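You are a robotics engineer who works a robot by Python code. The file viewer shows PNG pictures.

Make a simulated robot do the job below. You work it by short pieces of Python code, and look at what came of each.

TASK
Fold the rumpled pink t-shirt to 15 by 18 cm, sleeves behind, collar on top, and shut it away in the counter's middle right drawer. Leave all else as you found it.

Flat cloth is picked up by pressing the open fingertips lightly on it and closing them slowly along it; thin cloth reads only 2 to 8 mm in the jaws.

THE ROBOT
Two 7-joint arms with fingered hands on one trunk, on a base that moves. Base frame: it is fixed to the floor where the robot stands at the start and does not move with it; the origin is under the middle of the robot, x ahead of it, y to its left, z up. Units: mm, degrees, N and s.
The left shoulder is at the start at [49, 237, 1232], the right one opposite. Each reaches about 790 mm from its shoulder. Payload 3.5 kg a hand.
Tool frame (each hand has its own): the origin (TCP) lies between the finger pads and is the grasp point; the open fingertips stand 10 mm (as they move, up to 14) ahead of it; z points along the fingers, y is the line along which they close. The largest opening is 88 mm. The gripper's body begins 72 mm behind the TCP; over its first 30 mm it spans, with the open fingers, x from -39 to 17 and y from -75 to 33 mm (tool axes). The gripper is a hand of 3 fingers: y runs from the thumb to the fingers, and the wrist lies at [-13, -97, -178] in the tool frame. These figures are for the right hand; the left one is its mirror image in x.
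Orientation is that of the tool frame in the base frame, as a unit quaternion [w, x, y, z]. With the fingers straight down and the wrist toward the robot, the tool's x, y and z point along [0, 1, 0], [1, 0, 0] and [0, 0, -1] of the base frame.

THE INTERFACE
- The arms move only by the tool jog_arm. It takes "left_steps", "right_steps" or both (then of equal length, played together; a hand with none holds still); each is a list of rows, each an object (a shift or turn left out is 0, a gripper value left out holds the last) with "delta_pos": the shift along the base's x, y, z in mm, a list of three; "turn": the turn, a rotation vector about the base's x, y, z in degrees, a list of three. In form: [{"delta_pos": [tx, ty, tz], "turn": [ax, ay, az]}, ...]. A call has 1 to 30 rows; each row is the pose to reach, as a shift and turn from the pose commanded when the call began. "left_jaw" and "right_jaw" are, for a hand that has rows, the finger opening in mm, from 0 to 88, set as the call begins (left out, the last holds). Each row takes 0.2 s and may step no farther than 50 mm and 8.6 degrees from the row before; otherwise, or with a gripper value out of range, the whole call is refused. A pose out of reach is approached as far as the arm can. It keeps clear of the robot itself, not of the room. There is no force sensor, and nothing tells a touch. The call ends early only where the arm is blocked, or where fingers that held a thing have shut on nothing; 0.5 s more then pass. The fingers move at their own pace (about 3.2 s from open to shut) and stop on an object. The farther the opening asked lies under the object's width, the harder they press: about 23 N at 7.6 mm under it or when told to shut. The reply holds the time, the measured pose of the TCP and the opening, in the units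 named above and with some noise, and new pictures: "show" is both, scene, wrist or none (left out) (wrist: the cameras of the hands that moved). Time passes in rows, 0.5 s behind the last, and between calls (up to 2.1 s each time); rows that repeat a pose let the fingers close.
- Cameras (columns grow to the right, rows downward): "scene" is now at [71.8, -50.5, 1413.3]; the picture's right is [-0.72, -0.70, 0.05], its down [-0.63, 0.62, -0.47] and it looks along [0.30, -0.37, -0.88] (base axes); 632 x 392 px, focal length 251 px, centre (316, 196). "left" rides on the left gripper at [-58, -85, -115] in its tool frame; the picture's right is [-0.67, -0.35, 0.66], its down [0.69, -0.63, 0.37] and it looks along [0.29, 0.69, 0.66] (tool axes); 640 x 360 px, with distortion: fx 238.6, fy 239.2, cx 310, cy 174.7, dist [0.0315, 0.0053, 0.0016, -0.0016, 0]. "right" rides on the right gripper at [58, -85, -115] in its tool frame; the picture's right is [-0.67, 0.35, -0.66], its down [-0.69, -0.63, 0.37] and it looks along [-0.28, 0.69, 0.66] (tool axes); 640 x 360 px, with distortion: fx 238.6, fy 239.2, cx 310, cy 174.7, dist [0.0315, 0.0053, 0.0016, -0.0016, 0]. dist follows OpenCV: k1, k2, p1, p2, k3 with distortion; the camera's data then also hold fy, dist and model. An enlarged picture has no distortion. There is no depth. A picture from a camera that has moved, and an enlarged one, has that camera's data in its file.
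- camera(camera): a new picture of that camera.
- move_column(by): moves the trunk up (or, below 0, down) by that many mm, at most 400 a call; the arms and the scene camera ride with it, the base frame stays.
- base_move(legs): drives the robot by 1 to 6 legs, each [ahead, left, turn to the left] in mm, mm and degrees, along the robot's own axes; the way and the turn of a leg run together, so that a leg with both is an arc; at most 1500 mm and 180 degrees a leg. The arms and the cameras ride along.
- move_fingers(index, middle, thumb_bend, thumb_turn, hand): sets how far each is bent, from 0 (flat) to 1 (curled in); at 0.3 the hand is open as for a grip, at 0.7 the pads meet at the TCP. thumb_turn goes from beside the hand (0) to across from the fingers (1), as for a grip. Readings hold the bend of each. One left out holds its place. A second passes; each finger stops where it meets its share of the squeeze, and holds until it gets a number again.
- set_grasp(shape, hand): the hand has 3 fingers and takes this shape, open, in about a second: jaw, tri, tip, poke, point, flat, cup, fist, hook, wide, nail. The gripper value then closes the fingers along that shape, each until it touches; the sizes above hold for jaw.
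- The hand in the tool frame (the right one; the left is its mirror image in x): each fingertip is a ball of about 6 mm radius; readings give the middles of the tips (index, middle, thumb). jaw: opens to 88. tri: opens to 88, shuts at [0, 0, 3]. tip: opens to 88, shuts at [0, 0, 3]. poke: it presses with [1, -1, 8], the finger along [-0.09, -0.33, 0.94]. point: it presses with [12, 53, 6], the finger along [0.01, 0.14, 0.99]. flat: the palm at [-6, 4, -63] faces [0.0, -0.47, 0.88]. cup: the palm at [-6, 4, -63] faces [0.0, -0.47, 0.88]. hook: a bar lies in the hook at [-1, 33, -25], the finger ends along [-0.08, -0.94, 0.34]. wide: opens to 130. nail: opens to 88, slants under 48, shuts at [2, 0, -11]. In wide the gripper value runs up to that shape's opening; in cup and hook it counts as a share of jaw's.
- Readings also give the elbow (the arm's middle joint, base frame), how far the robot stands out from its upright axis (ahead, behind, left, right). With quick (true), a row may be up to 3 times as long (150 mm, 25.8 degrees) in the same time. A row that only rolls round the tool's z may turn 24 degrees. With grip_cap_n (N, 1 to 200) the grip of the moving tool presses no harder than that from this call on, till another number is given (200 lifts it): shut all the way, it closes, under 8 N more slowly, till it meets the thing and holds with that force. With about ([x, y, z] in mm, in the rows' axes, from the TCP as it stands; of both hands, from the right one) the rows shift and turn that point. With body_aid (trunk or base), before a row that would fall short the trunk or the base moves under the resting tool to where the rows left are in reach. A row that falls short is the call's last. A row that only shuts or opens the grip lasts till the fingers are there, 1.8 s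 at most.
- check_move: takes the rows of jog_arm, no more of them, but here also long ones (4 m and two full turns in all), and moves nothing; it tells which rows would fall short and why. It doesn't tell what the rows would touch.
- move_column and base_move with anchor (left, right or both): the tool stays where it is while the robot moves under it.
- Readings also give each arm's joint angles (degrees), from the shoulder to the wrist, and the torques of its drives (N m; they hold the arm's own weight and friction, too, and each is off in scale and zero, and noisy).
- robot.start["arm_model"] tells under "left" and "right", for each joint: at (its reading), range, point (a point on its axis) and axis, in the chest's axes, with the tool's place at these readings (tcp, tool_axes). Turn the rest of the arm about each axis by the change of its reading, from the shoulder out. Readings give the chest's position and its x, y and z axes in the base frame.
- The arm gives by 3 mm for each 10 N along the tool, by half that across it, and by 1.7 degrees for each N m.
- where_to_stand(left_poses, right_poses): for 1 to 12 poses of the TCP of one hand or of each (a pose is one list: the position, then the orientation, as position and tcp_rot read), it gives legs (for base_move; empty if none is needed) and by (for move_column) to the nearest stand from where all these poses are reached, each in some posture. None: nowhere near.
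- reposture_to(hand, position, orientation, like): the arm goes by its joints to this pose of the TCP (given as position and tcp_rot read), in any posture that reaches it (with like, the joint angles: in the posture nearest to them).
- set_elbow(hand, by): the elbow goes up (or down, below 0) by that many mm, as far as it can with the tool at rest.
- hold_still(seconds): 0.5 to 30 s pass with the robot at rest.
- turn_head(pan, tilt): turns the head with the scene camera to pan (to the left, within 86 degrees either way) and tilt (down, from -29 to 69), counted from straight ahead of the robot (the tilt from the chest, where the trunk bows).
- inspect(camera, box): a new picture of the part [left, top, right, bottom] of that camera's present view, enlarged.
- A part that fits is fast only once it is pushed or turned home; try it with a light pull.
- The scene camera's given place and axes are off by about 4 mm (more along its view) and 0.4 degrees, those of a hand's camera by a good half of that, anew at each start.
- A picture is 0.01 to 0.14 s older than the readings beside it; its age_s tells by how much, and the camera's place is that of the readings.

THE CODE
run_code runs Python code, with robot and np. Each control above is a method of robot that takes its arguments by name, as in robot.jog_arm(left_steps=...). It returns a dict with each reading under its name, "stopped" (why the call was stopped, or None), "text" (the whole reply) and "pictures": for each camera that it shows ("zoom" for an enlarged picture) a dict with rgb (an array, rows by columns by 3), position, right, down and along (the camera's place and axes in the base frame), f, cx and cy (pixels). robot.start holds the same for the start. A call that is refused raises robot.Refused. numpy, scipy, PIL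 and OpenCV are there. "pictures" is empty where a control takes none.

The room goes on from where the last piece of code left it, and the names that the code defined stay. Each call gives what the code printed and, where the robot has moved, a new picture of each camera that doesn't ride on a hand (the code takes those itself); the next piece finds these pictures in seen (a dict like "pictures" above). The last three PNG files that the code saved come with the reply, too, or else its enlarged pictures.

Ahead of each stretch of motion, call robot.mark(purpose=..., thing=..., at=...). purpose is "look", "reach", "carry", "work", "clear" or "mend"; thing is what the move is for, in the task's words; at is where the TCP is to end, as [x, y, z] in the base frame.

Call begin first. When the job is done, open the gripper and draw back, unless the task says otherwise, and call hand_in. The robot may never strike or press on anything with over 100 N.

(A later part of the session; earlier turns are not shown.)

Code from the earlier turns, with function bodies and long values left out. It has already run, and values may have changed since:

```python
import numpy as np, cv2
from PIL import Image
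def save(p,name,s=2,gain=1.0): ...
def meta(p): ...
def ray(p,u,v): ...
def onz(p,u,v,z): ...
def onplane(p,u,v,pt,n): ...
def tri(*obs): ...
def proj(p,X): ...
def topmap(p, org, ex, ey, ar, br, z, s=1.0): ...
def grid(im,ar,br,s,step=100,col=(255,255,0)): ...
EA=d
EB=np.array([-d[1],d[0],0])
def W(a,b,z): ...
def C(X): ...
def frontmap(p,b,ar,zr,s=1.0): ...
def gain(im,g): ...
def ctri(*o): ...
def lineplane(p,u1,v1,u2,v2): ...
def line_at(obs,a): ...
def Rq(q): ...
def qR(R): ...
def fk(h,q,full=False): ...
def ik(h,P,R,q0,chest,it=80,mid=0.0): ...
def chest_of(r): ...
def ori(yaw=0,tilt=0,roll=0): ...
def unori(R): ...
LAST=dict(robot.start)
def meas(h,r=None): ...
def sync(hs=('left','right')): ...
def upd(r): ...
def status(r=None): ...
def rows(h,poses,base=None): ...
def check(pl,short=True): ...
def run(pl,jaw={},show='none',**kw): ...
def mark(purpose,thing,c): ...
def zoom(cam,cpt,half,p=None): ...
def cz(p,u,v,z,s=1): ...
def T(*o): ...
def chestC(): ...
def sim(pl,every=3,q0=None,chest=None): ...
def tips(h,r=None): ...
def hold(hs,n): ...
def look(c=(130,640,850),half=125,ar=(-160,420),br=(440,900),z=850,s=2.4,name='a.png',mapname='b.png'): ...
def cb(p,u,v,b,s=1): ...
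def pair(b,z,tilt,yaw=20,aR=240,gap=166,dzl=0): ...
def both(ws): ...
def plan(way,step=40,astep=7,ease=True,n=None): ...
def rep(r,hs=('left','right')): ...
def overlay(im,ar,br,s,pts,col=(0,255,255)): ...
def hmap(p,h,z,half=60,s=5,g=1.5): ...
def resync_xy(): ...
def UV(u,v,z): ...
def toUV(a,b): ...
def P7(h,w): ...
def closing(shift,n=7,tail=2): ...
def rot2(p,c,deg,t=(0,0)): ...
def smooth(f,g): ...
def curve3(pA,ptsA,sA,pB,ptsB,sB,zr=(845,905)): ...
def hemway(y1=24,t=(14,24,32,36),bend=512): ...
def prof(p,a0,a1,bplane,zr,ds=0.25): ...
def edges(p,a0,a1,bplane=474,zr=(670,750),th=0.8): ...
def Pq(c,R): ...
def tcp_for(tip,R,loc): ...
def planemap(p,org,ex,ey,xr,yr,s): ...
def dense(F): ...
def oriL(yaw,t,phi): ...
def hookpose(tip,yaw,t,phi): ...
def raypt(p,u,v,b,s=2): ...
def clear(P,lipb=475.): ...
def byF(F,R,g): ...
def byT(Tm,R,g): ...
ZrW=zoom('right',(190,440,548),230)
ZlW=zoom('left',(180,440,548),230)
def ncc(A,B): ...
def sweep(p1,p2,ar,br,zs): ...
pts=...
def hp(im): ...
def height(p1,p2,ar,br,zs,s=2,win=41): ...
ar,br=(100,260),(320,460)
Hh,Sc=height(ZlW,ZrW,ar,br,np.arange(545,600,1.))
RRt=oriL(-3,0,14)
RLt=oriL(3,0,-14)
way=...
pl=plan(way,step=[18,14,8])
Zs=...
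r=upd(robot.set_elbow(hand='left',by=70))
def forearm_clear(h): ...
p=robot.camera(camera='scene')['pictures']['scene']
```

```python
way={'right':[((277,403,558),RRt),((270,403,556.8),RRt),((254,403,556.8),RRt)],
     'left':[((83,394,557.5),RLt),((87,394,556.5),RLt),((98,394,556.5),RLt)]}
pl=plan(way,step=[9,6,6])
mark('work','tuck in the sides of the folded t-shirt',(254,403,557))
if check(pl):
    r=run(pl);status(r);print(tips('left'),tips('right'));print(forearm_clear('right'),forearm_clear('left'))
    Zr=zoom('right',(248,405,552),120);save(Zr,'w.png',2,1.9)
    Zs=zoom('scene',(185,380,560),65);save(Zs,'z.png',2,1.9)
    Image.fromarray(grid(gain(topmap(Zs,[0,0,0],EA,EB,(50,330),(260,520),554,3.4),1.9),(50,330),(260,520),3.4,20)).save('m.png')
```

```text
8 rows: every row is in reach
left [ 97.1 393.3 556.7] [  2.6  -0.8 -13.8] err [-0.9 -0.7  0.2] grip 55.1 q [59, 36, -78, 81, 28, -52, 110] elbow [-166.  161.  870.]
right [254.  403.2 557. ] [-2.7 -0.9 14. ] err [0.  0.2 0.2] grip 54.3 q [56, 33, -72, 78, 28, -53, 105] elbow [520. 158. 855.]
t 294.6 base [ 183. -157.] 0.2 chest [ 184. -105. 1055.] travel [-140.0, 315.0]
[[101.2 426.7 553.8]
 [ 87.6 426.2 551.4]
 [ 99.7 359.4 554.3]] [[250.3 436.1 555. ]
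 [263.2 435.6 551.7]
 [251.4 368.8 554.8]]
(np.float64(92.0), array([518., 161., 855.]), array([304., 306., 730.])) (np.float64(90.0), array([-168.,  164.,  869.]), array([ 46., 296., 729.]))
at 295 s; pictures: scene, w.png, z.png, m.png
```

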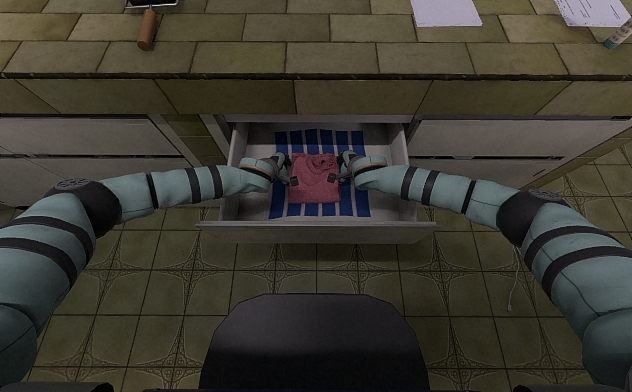

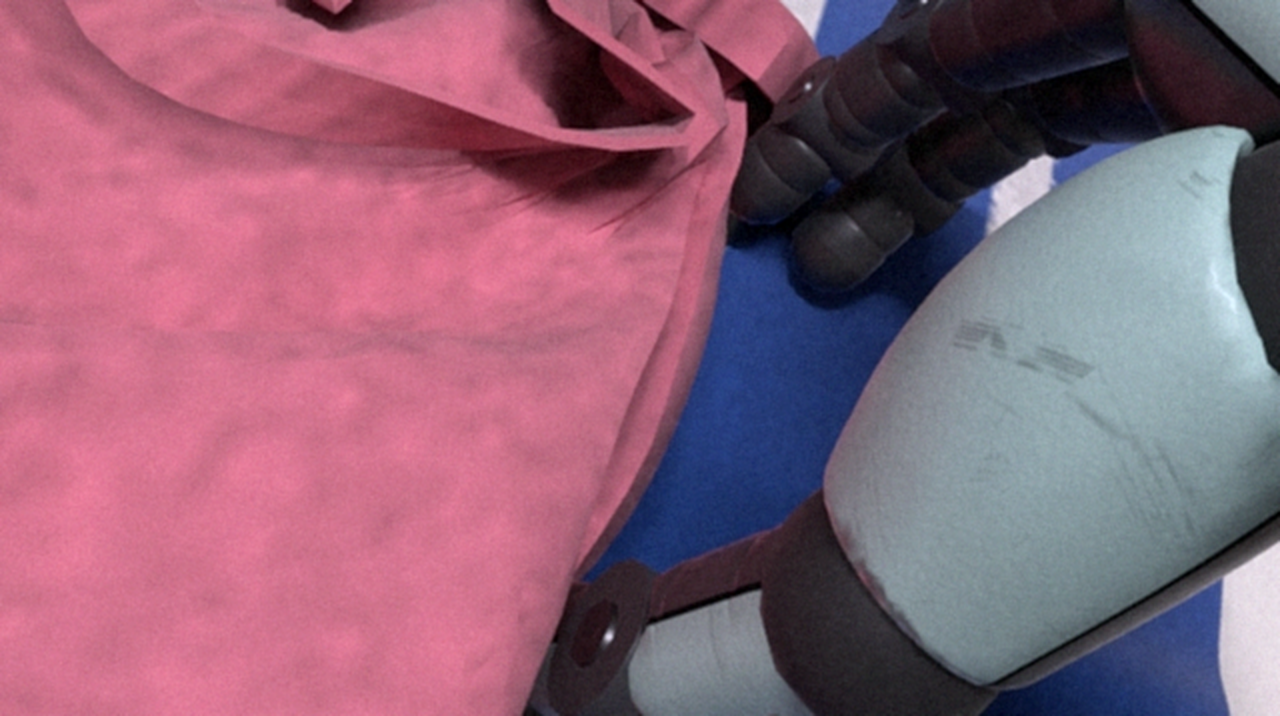

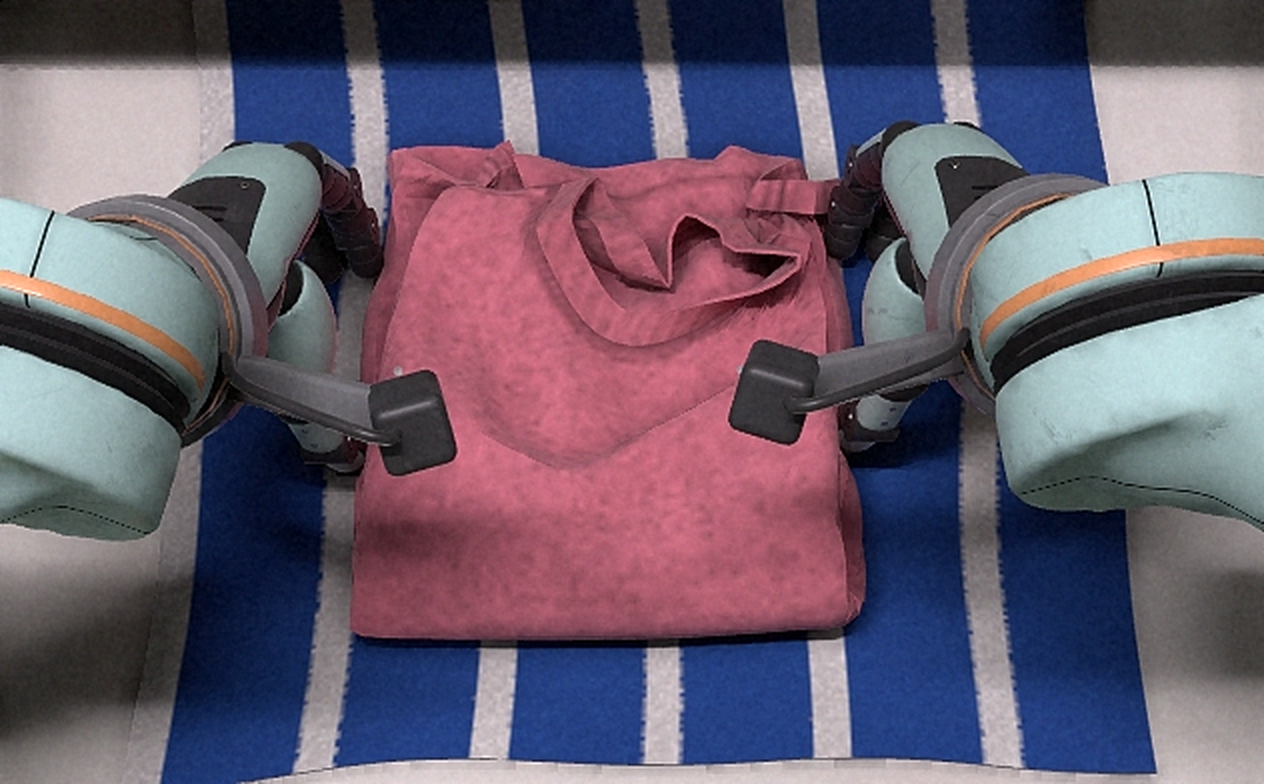

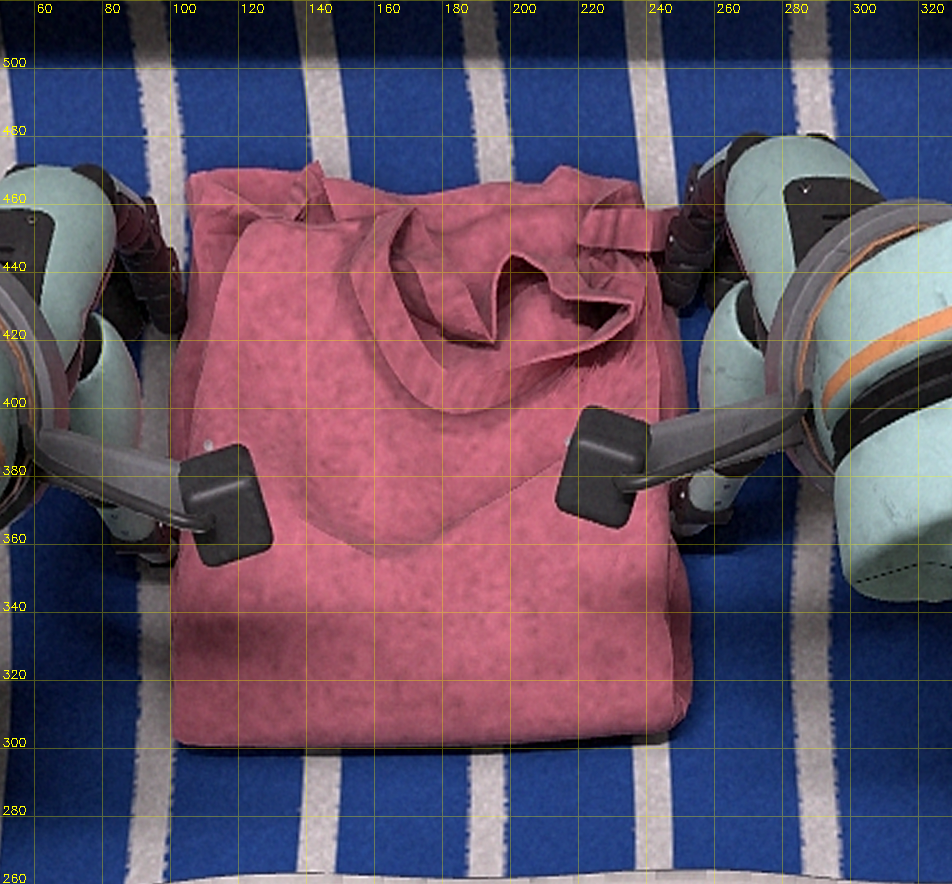

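```python
way={'right':[((264,403,558.5),RRt),((268,406,580),oriL(0,0,12)),((254,415,606),oriL(8,0,6)),((236,421,606),ori(12,0))],
     'left':[((88,394,558.5),RLt),((80,394,580),oriL(0,0,-12)),((72,392,612),oriL(-12,0,-6)),((68,390,632),ori(-24,2))]}
pl=plan(way,step=[7,14,16,12])
mark('reach','right end of the collar of the t-shirt',(234,422,578))
if check(pl):
    n=3
    r=run({h:pl[h] for h in pl},{'right':40});status(r);print(tips('right'));print(forearm_clear('right'),forearm_clear('left'))
    Zr=zoom('right',(225,425,568),100);save(Zr,'w.png',2,1.9)
    Zl=zoom('left',(200,425,565),110);save(Zl,'w2.png',2,2.2)
    Zs=zoom('scene',(185,380,560),65);save(Zs,'z.png',2,1.9)
```

```text
9 rows: every row is in reach
STOPPED: stopped in row 5 (right hand): the held thing left the tool; the commanded pose is now the measured one
time: 295.9
left_position: [324.1, -235.8, 587.2]
left_tcp_rot: [0.052, 0.853, 0.513, -0.078]
left_grip_width: 55.1
left_shape: jaw
left_bend: [0.45, 0.45, 0.46, 1.0]
left_fingertips: [[-4.9, 33.2, 3.7], [8.9, 33.4, 2.8], [-0.3, -33.9, 3.1]]
left_joint angles: [61.5, 42.5, -79.6, 88.9, 30.9, -52.7, 104.5]
left_joint torques: [11.98, 4.4, 4.09, 2.48, -0.22, 0.03, 0.1]
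left_elbow: [231.0, 105.0, 896.0]
right_position: [258.0, -413.5, 587.5]
right_tcp_rot: [-0.05, 0.831, 0.549, 0.079]
right_grip_width: 36.9
right_shape: jaw
right_bend: [0.52, 0.52, 0.53, 1.0]
right_fingertips: [[4.7, 25.6, 3.0], 
STOPPED stopped in row 5 (right hand): the held thing left the tool; the commanded pose is now the measured one
left [ 77.5 393.2 587.2] [ -3.    0.5 -10.7] err [0. 0. 0.] grip 55.1 q [62, 42, -80, 89, 31, -53, 104] elbow [-192.  165.  896.]
right [266.5 408.  587.5] [ 1.8  0.2 10.7] err [0. 0. 0.] grip 36.9 q [60, 38, -74, 85, 33, -56, 101] elbow [537. 170. 880.]
t 295.9 base [ 183. -157.] 0.2 chest [ 184. -105. 1056.] travel [-140.0, 314.0]
[[260.6 433.5 585.5]
 [274.2 433.7 582.6]
 [266.3 381.9 584.6]]
(np.float64(119.0), array([536., 173., 879.]), array([314., 311., 762.])) (np.float64(112.0), array([-193.,  168.,  894.]), array([ 26., 296., 761.]))
at 296 s; pictures: scene, w.png, w2.png, z.png
```

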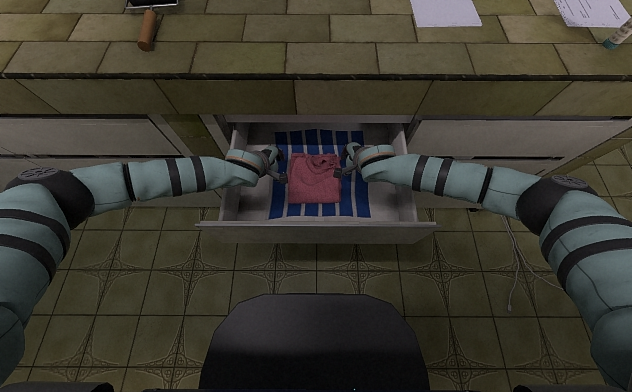

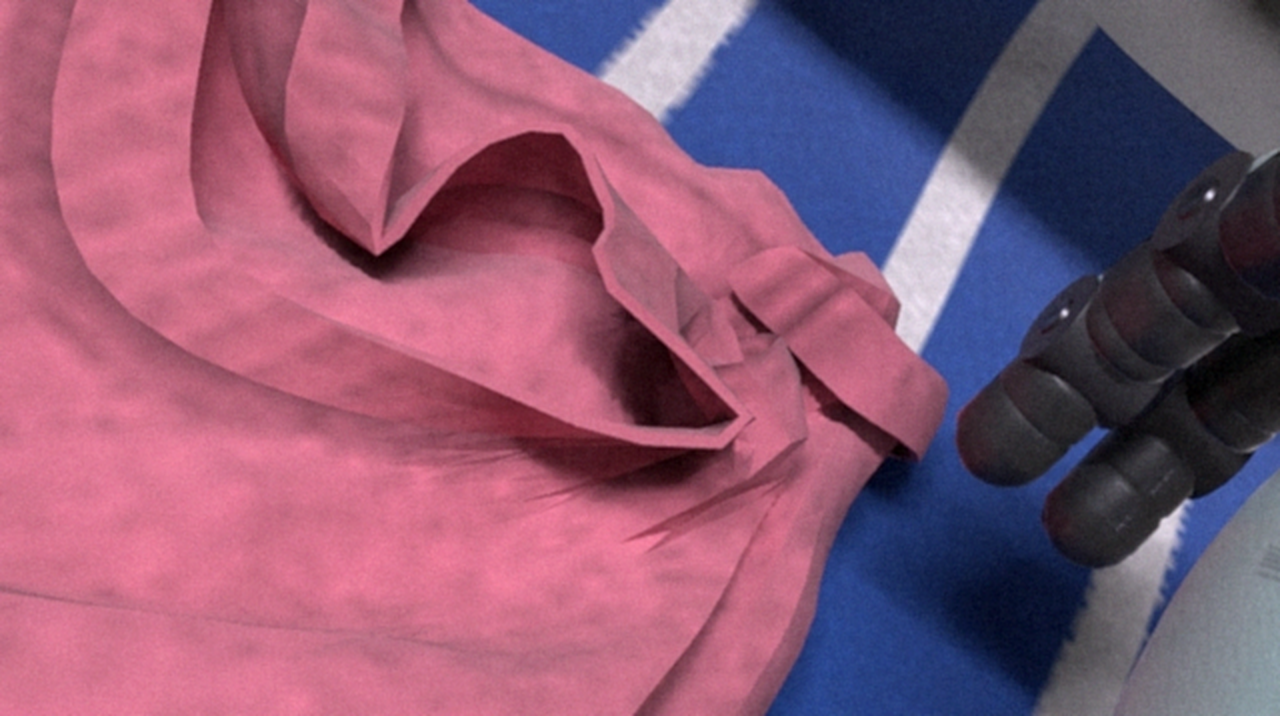

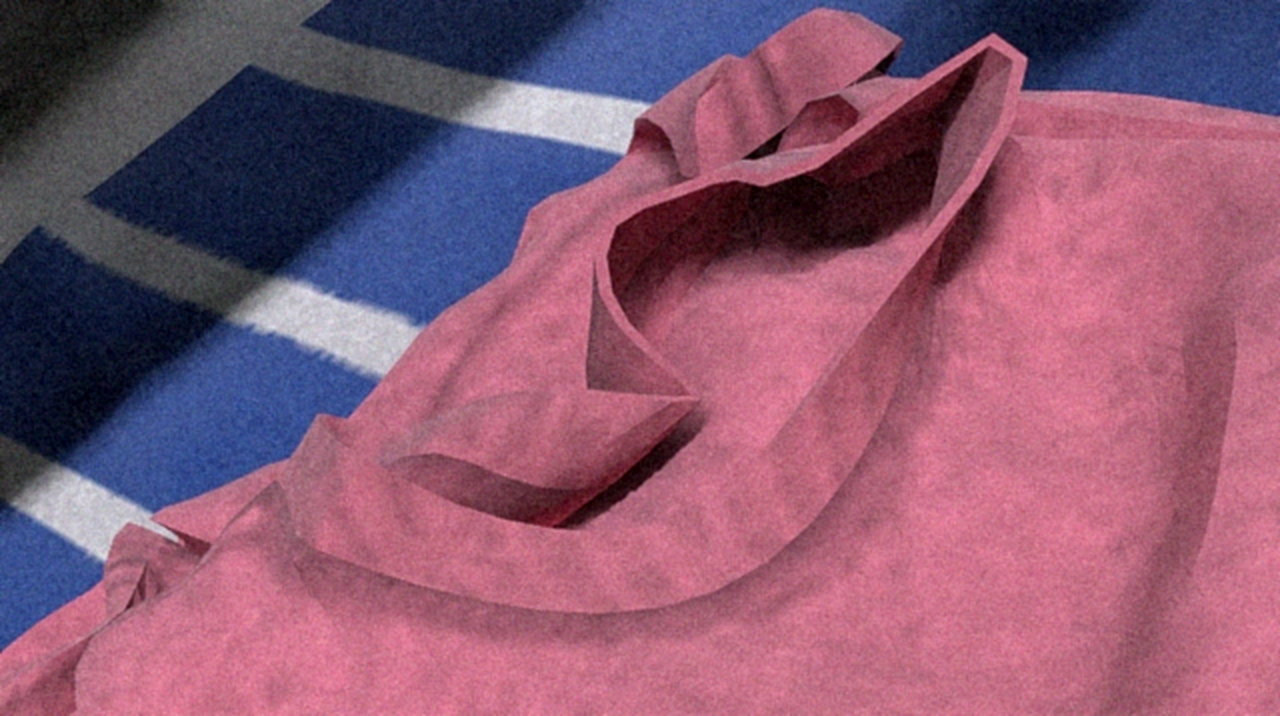

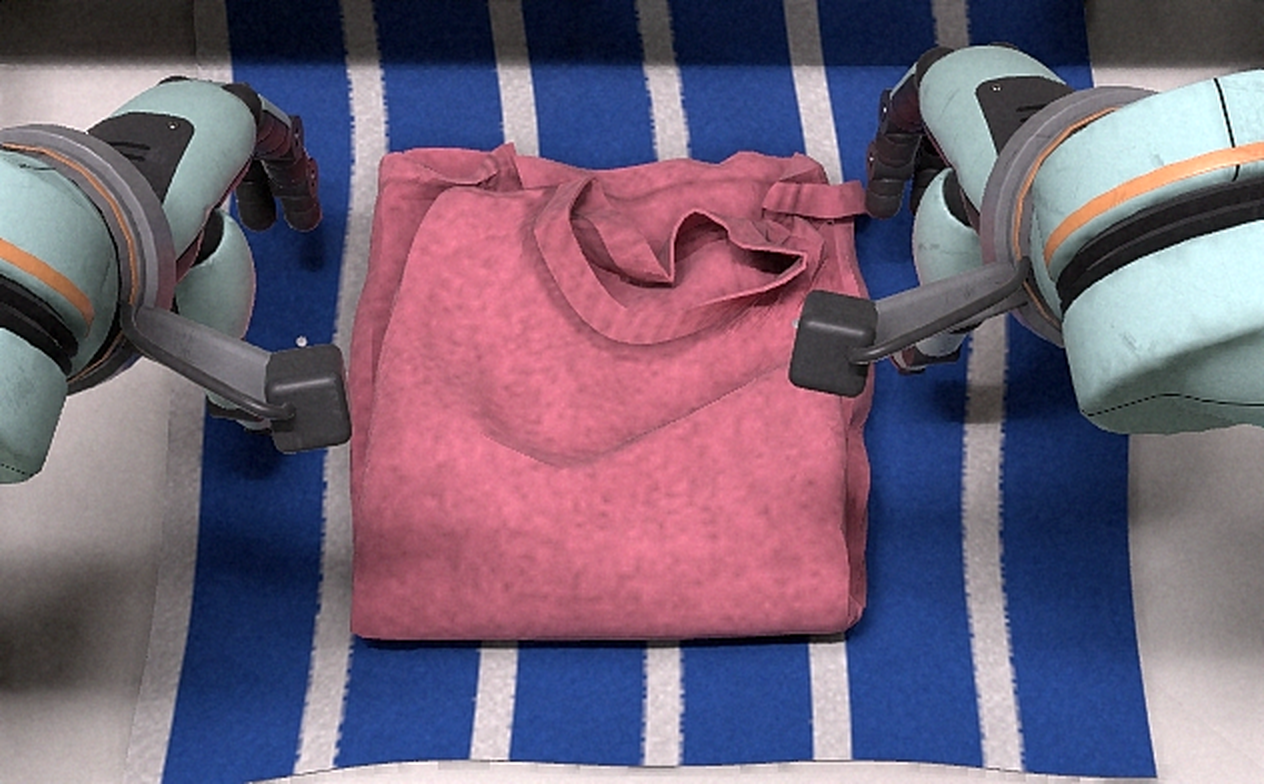

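```python
tipR=T((Zs,806,255,2),(Zr,745,422,2),(Zl,1003,42,2));print(tipR)
print('backband',T((Zs,745,250,2),(Zr,598,250,2),(Zl,760,183,2)),'shoulder',T((Zs,822,238,2),(Zr,805,437,2)),'hemloop',T((Zs,772,183,2),(Zr,775,250,2),(Zl,725,57,2)))
way={'right':[((250,416,602),oriL(6,0,4)),((233,420,598),ori(10,0)),((231,420,579),ori(10,0))],
     'left':[((73,392,605),oriL(-10,0,-7)),((70,391,620),oriL(-18,0,-3)),((68,390,632),ori(-24,2))]}
pl=plan(way,step=[14,12,9])
mark('reach','right end of the collar of the t-shirt',(231,420,579))
if check(pl):
    r=run(pl);status(r);print(tips('right'));print(forearm_clear('right'),forearm_clear('left'))
    Zr=zoom('right',(228,422,572),90);save(Zr,'w.png',2,1.9)
    Zl=zoom('left',(225,422,572),70);save(Zl,'w2.png',2,2.2)
```

```text
(array([237.2, 414.9, 583. ]), [1.2, 1.5, 0.9])
backband (array([216. , 422. , 579.7]), [3.6, 2.1, 1.7]) shoulder (array([243.4, 426.6, 573.3]), [1.5, 1.5]) hemloop (array([227.8, 440.7, 581.1]), [1.6, 1.8, 0.9])
7 rows: every row is in reach
left [ 68.1 390.3 632.3] [-23.8   1.9  -0.1] err [0.1 0.3 0.3] grip 55.1 q [71, 50, -87, 97, 37, -49, 84] elbow [-210.  184.  947.]
right [231.1 420.5 579. ] [ 9.9  0.1 -0.1] err [0.1 0.5 0. ] grip 38.4 q [66, 29, -78, 75, 36, -60, 92] elbow [484. 192. 881.]
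t 297.8 base [ 183. -157.] 0.2 chest [ 184. -105. 1056.] travel [-140.0, 314.0]
[[221.9 445.  576.3]
 [235.8 447.1 575.8]
 [235.7 393.6 575.9]]
(np.float64(130.0), array([484., 195., 881.]), array([259., 326., 759.])) (np.float64(149.0), array([-212.,  187.,  946.]), array([ 13., 301., 808.]))
at 298 s; pictures: scene, w.png, w2.png
```

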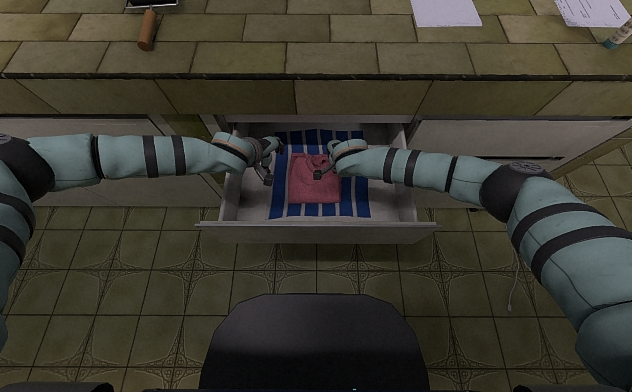

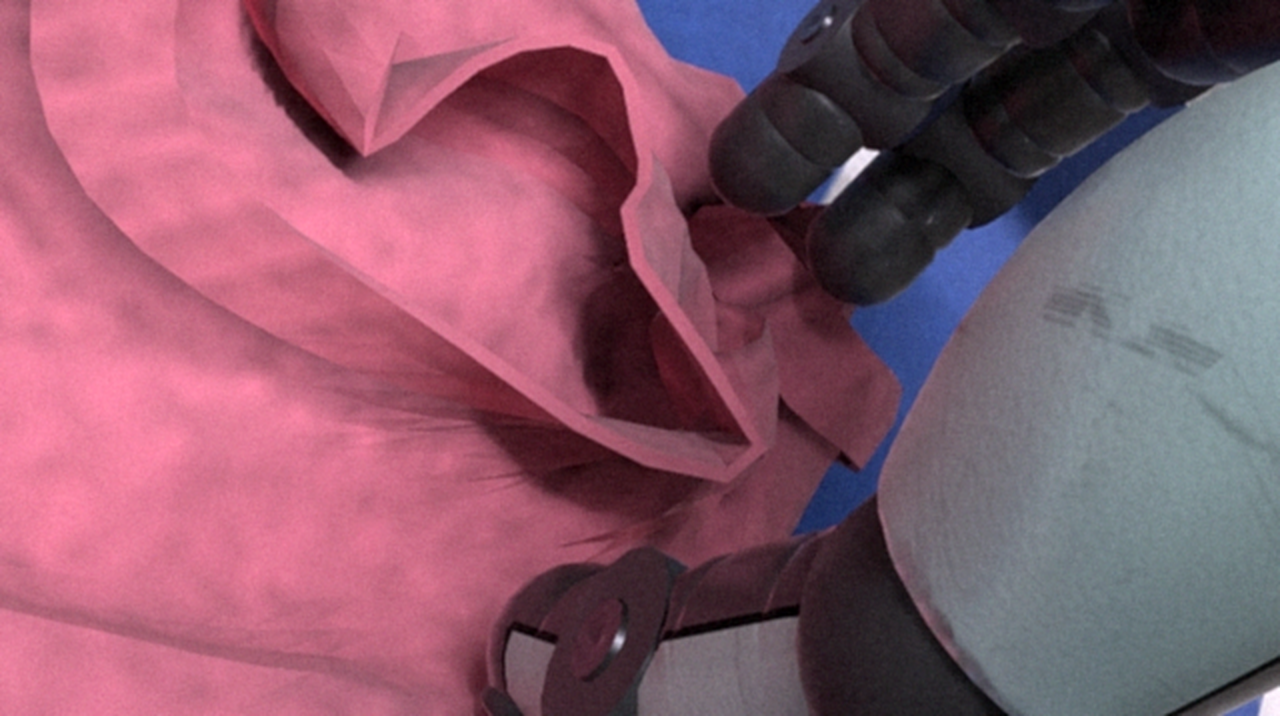

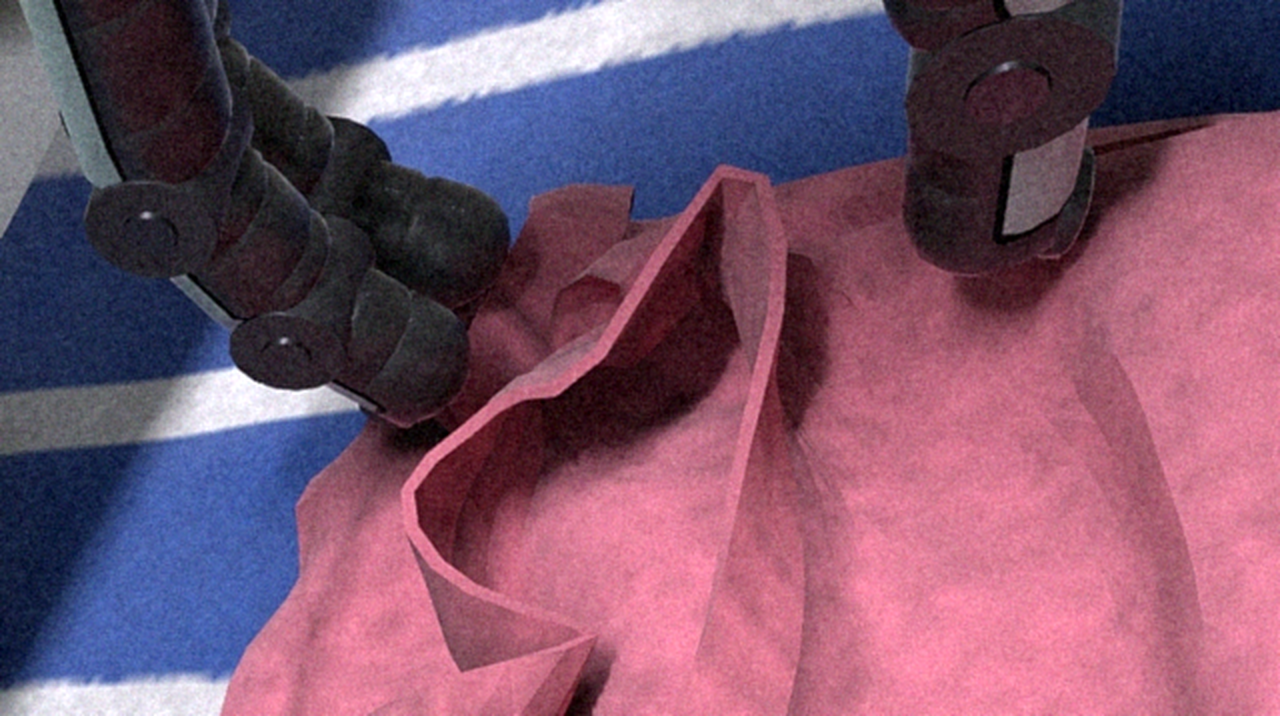

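```python
fr=[0.07,0.22,0.38,0.54,0.7,0.85,1,1,1]
pl={'right':[(np.array([231+1*f,420+5*f,579-1*f]),ori(10,0)) for f in fr]}
mark('work','pinch the right end of the collar',(232,425,578))
r=run(pl,{'right':0});status(r);print(LAST['right_fingertips'])
Zr=zoom('right',(228,425,572),90);save(Zr,'w.png',2,1.9)
Zl=zoom('left',(225,425,572),70);save(Zl,'w2.png',2,2.2)
```

```text
left [ 67.8 390.2 631.6] [-23.9   2.2   0. ] err [-0.2  0.2 -0.4] grip 55.1 q [70, 50, -86, 97, 36, -49, 85] elbow [-210.  182.  946.]
right [231.9 425.3 578.1] [ 9.9  0.1 -0.1] err [-0.1  0.3  0.1] grip 0.0 q [66, 28, -78, 74, 37, -59, 91] elbow [483. 192. 882.]
t 301.6 base [ 183. -157.] 0.2 chest [ 184. -105. 1056.] travel [-140.0, 314.0]
[[6.3, 1.3, 2.5], [-10.8, -2.2, 1.4], [-1.0, -0.9, 2.9]]
at 302 s; pictures: scene, w.png, w2.png
```

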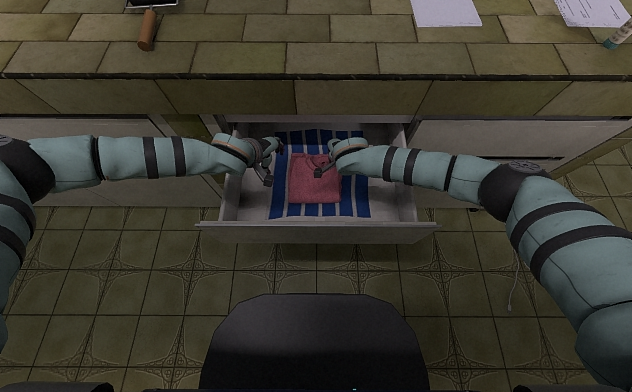

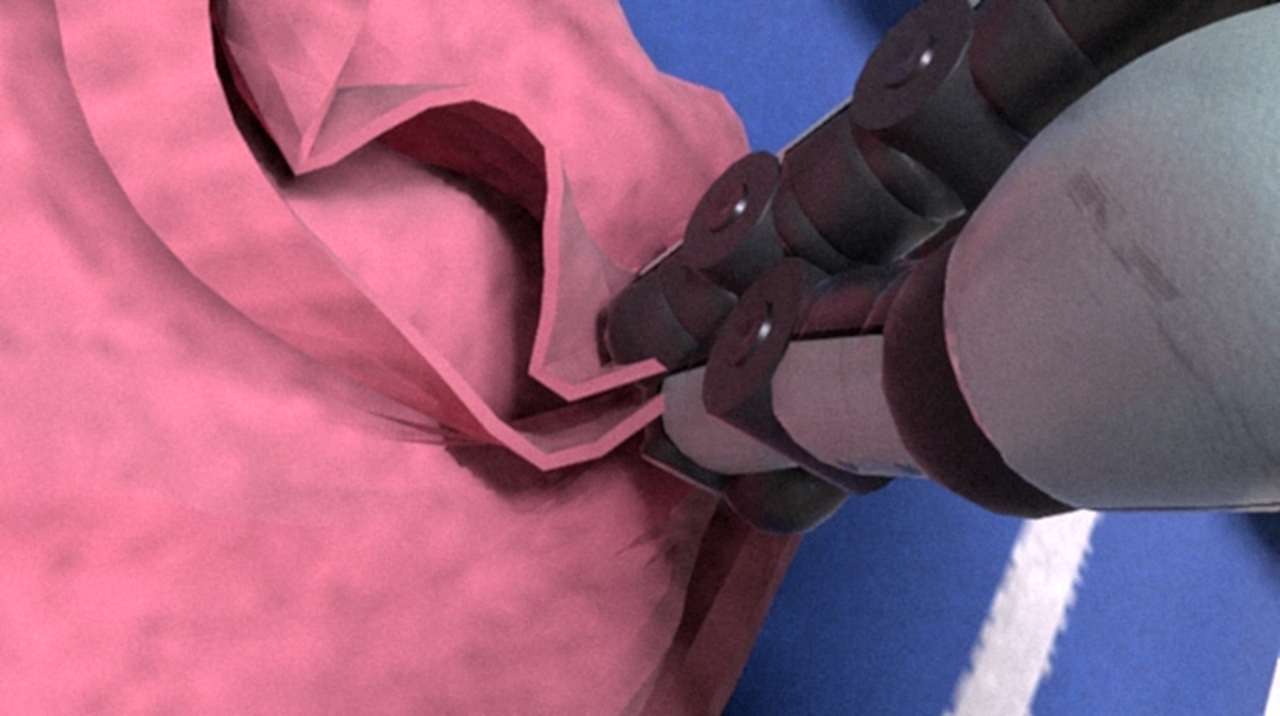

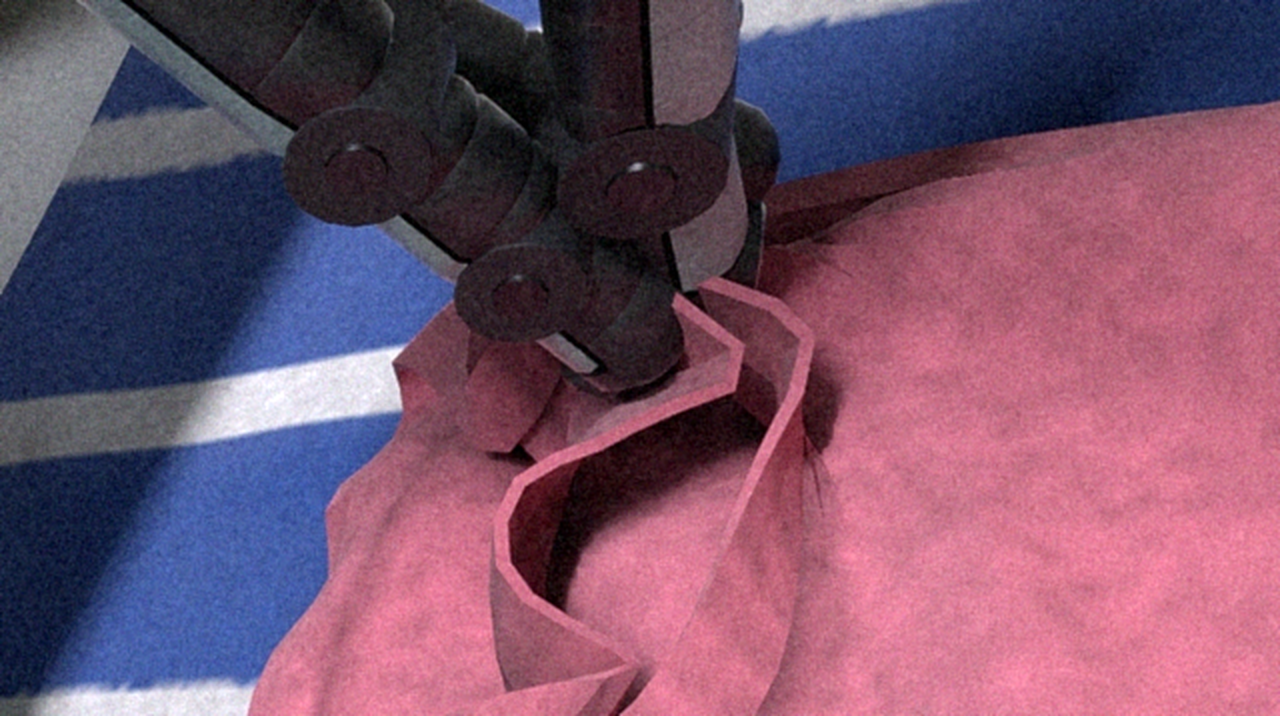

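```python
way={'right':[((234,440,586),ori(10,4)),((237,460,585),ori(10,11)),((239,472,578),ori(10,15))]}
pl=plan(way,step=[9,9,7])
mark('work','draw the collar of the t-shirt flat',(239,472,578))
if check(pl):
    r=run(pl);status(r);print(LAST['right_fingertips'],forearm_clear('right'))
    Zl=zoom('left',(195,440,565),130);save(Zl,'w2.png',2,2.2)
    Zs=zoom('scene',(185,390,560),65);save(Zs,'z.png',2,1.9)
    Image.fromarray(grid(gain(topmap(Zs,[0,0,0],EA,EB,(50,330),(260,520),560,3.4),1.9),(50,330),(260,520),3.4,20)).save('m.png')
```

```text
8 rows: every row is in reach
left [ 67.8 390.2 631.6] [-23.9   2.2   0. ] err [-0.2  0.2 -0.4] grip 55.1 q [70, 50, -86, 97, 36, -49, 85] elbow [-210.  182.  946.]
right [238.9 471.5 577.5] [10.3 15.  -0.3] err [-0.1 -0.5 -0.5] grip 0.0 q [63, 26, -77, 66, 10, -50, 101] elbow [477. 182. 866.]
t 303.6 base [ 183. -157.] 0.2 chest [ 184. -105. 1056.] travel [-140.0, 314.0]
[[6.3, 1.3, 2.5], [-10.8, -2.2, 1.4], [-2.1, 0.5, 1.9]] (np.float64(111.0), array([476., 185., 865.]), array([275., 335., 726.]))
at 305 s; pictures: scene, w2.png, z.png, m.png
```

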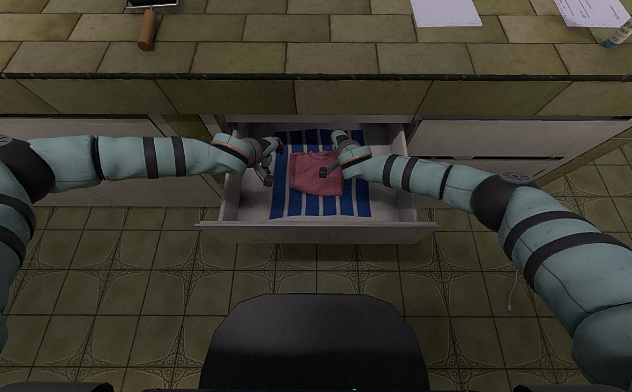

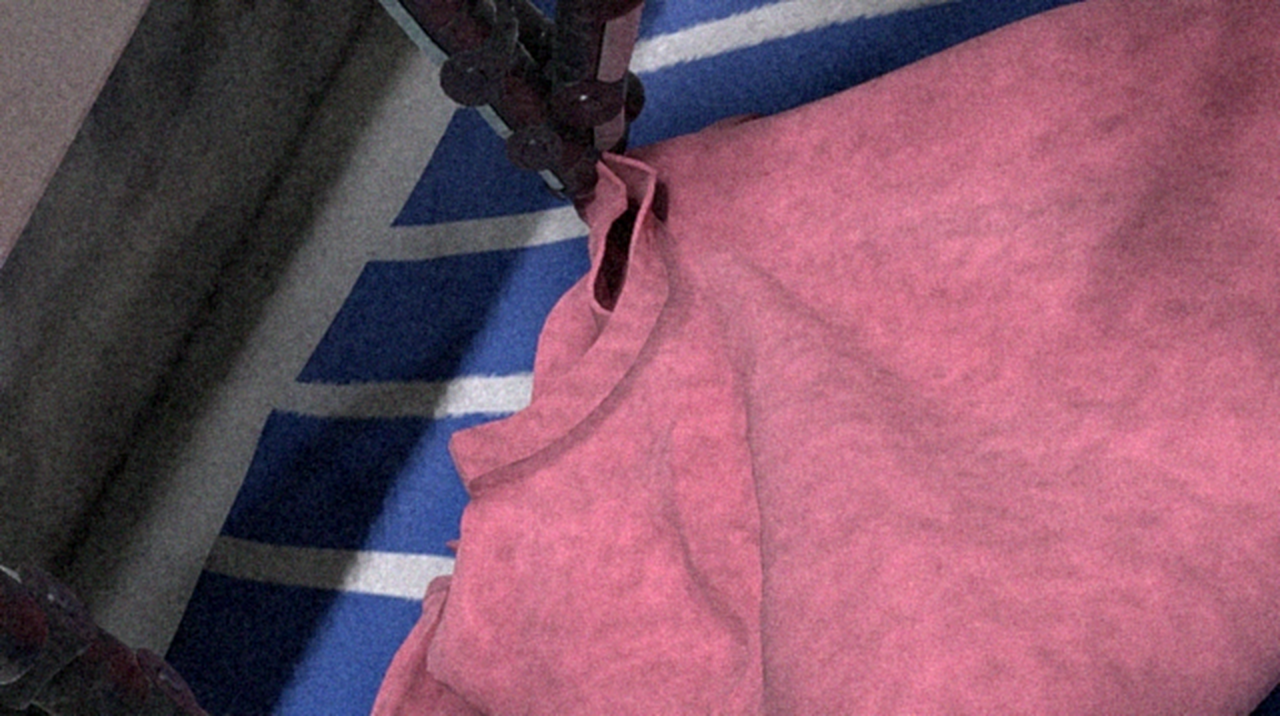

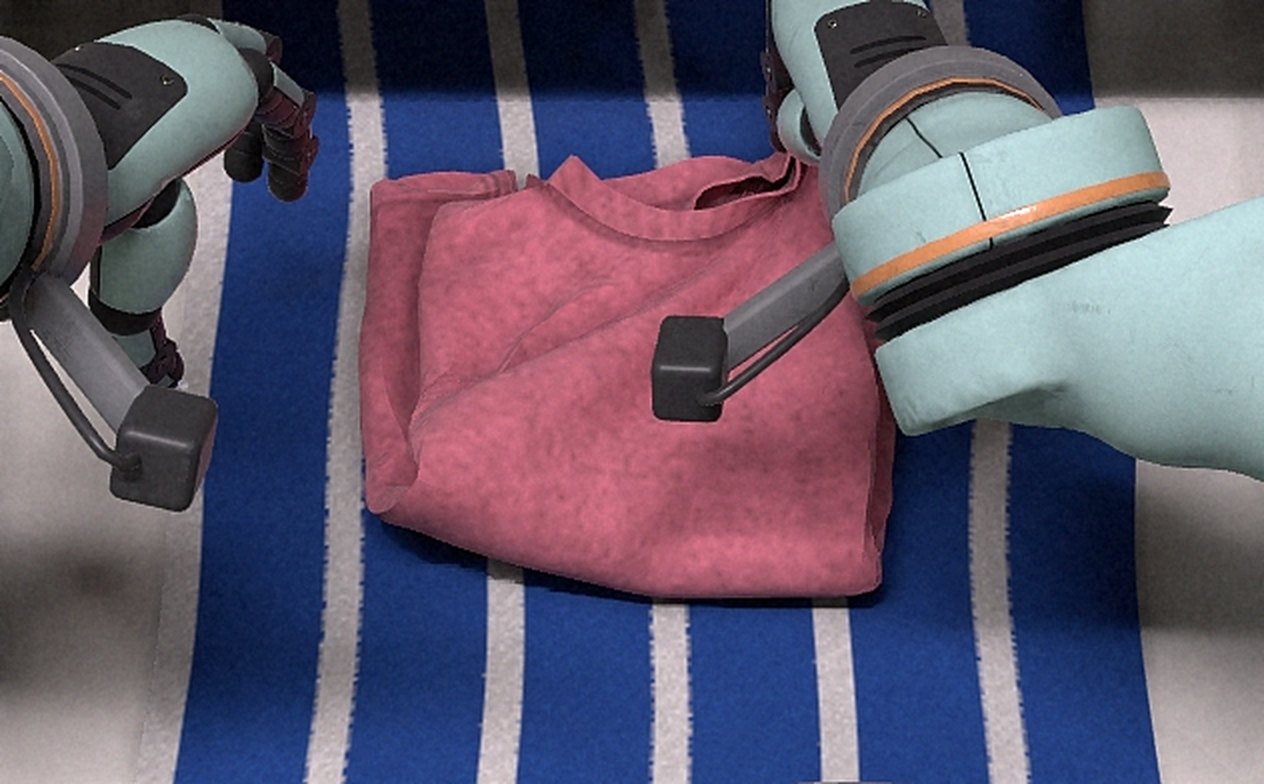

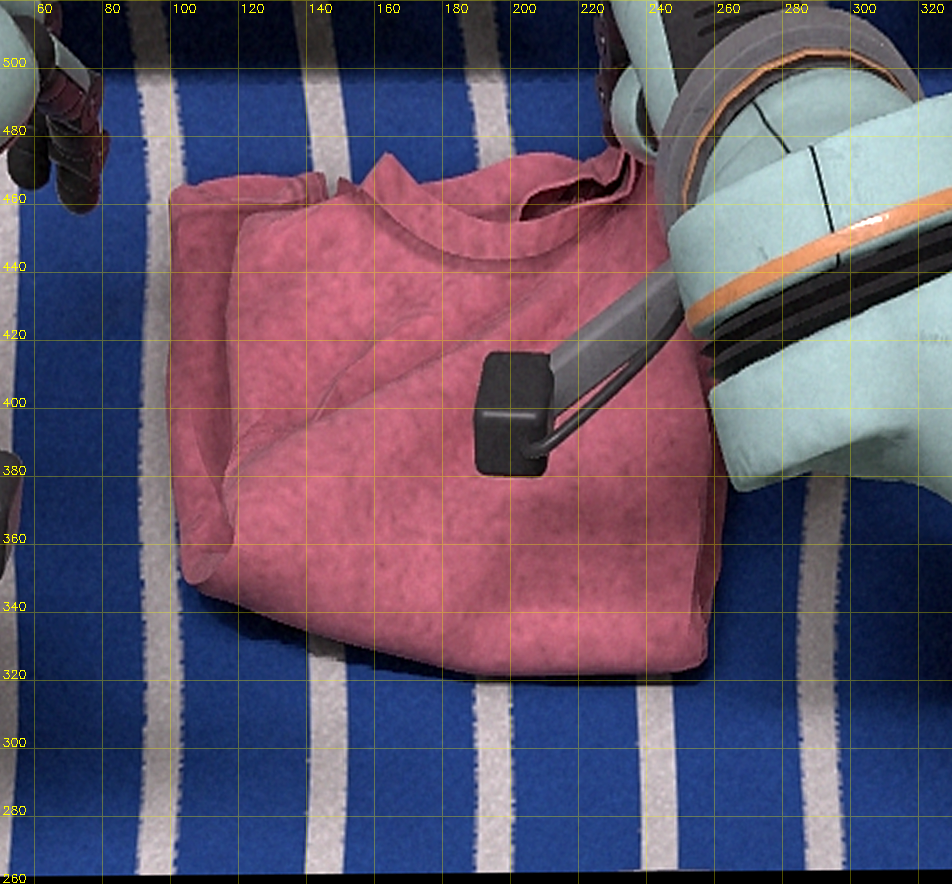

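```python
Zl=zoom('left',(150,370,570),250);save(Zl,'w2.png',2,2.2)
Zr=zoom('right',(170,390,570),260);save(Zr,'w.png',2,1.9)
Zs2=zoom('scene',(150,360,570),45);save(Zs2,'z.png',2,2.2)
```

```text
at 307 s; pictures: w2.png, w.png, z.png
```

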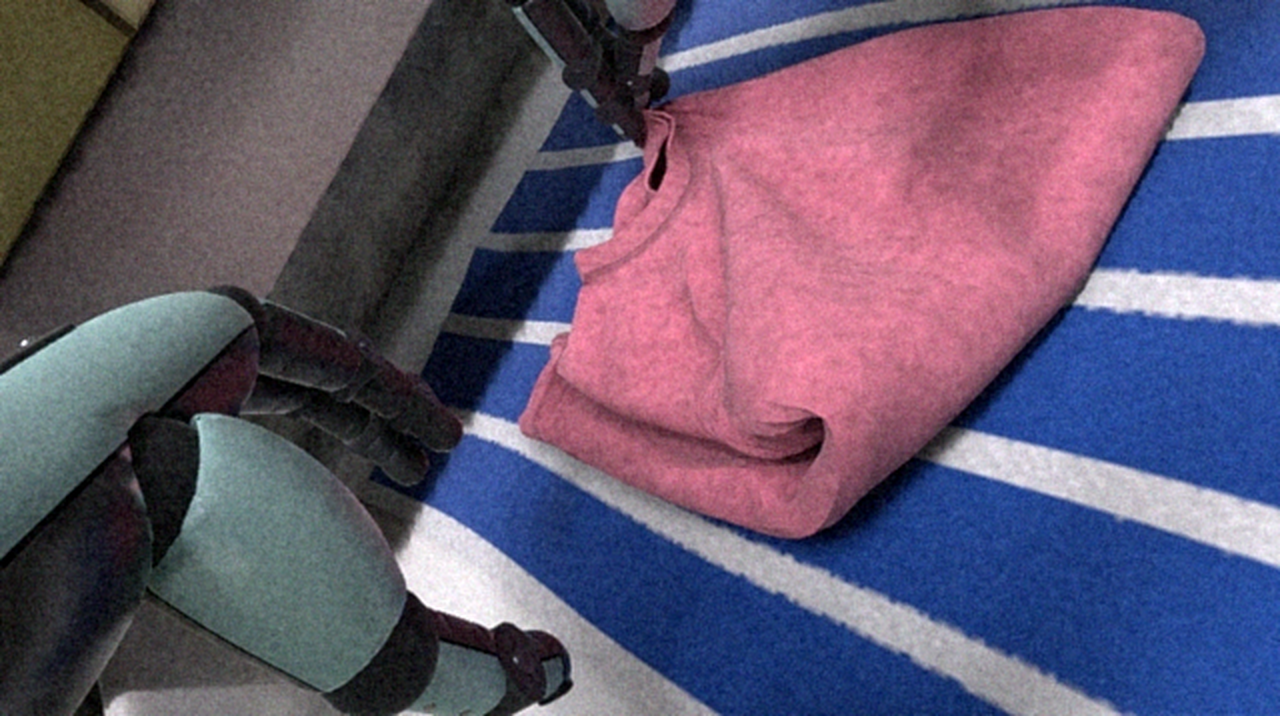

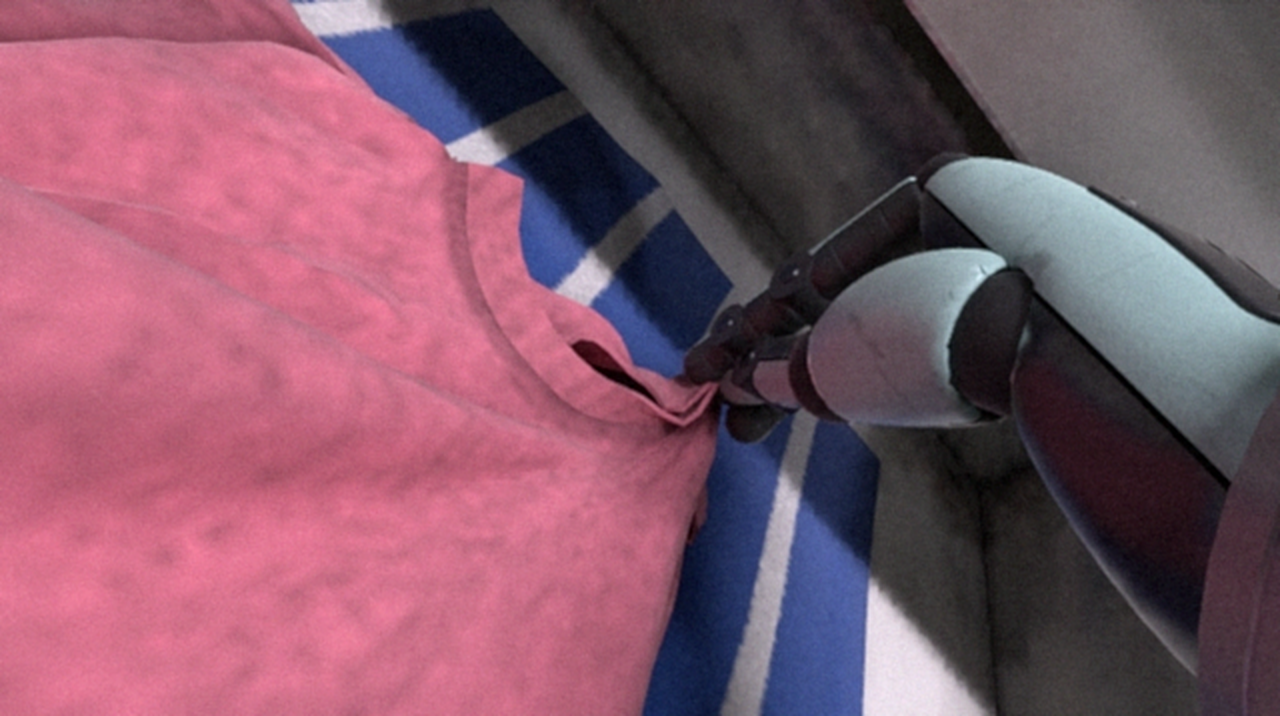

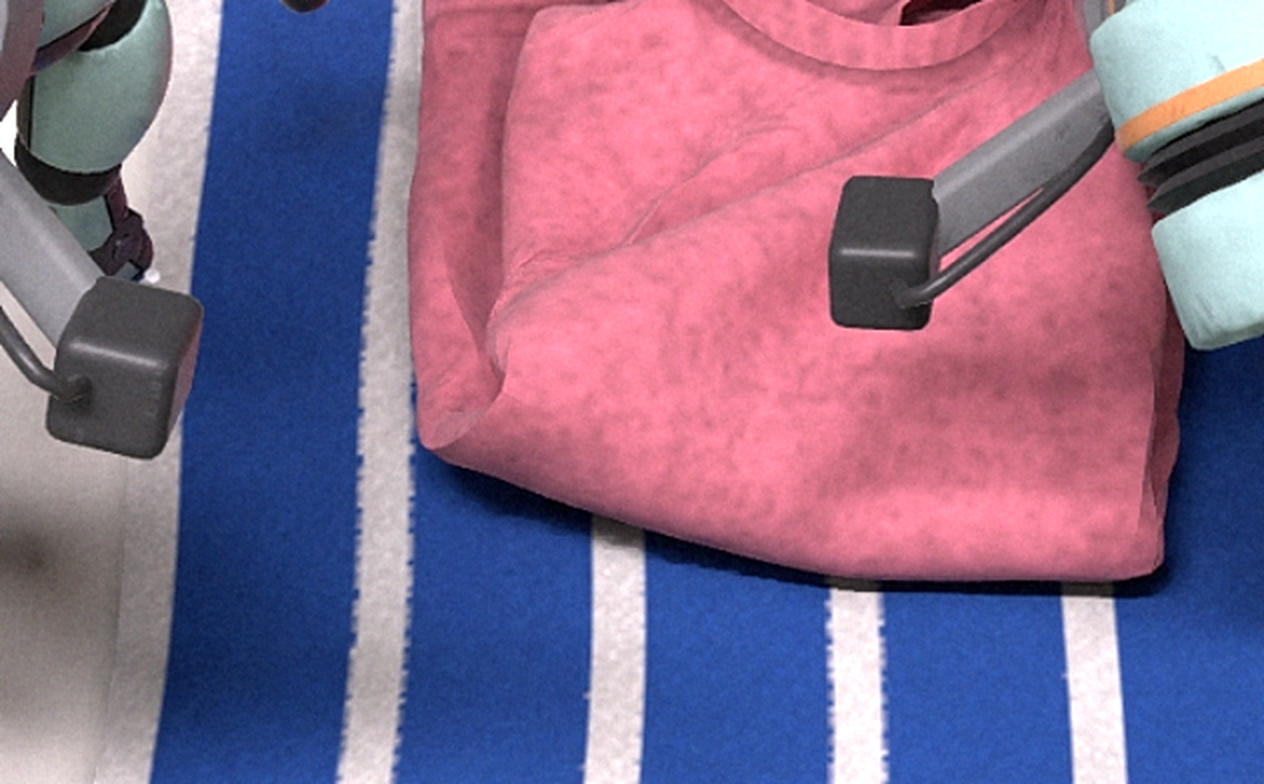

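```python
pl=plan({'right':[((238,454,578),ori(10,8))]},step=6)
mark('mend','ease the collar back so the fold end lies down',(238,454,578))
r=run(pl);status(r)
Zl=zoom('left',(150,380,570),250);save(Zl,'w2.png',2,2.2)
Zs=zoom('scene',(185,390,560),65);save(Zs,'z.png',2,1.9)
Image.fromarray(grid(gain(topmap(Zs,[0,0,0],EA,EB,(50,330),(260,520),560,3.4),1.9),(50,330),(260,520),3.4,20)).save('m.png')
```

```text
left [ 67.8 390.2 631.6] [-23.9   2.2   0. ] err [-0.2  0.2 -0.4] grip 55.1 q [70, 50, -86, 97, 36, -49, 85] elbow [-210.  182.  946.]
right [237.8 454.3 578.1] [10.3  8.2 -0.1] err [-0.2  0.3  0.1] grip 0.0 q [65, 28, -78, 70, 24, -53, 95] elbow [482. 188. 875.]
t 308.7 base [ 183. -157.] 0.2 chest [ 184. -105. 1056.] travel [-140.0, 314.0]
at 309 s; pictures: scene, w2.png, z.png, m.png
```

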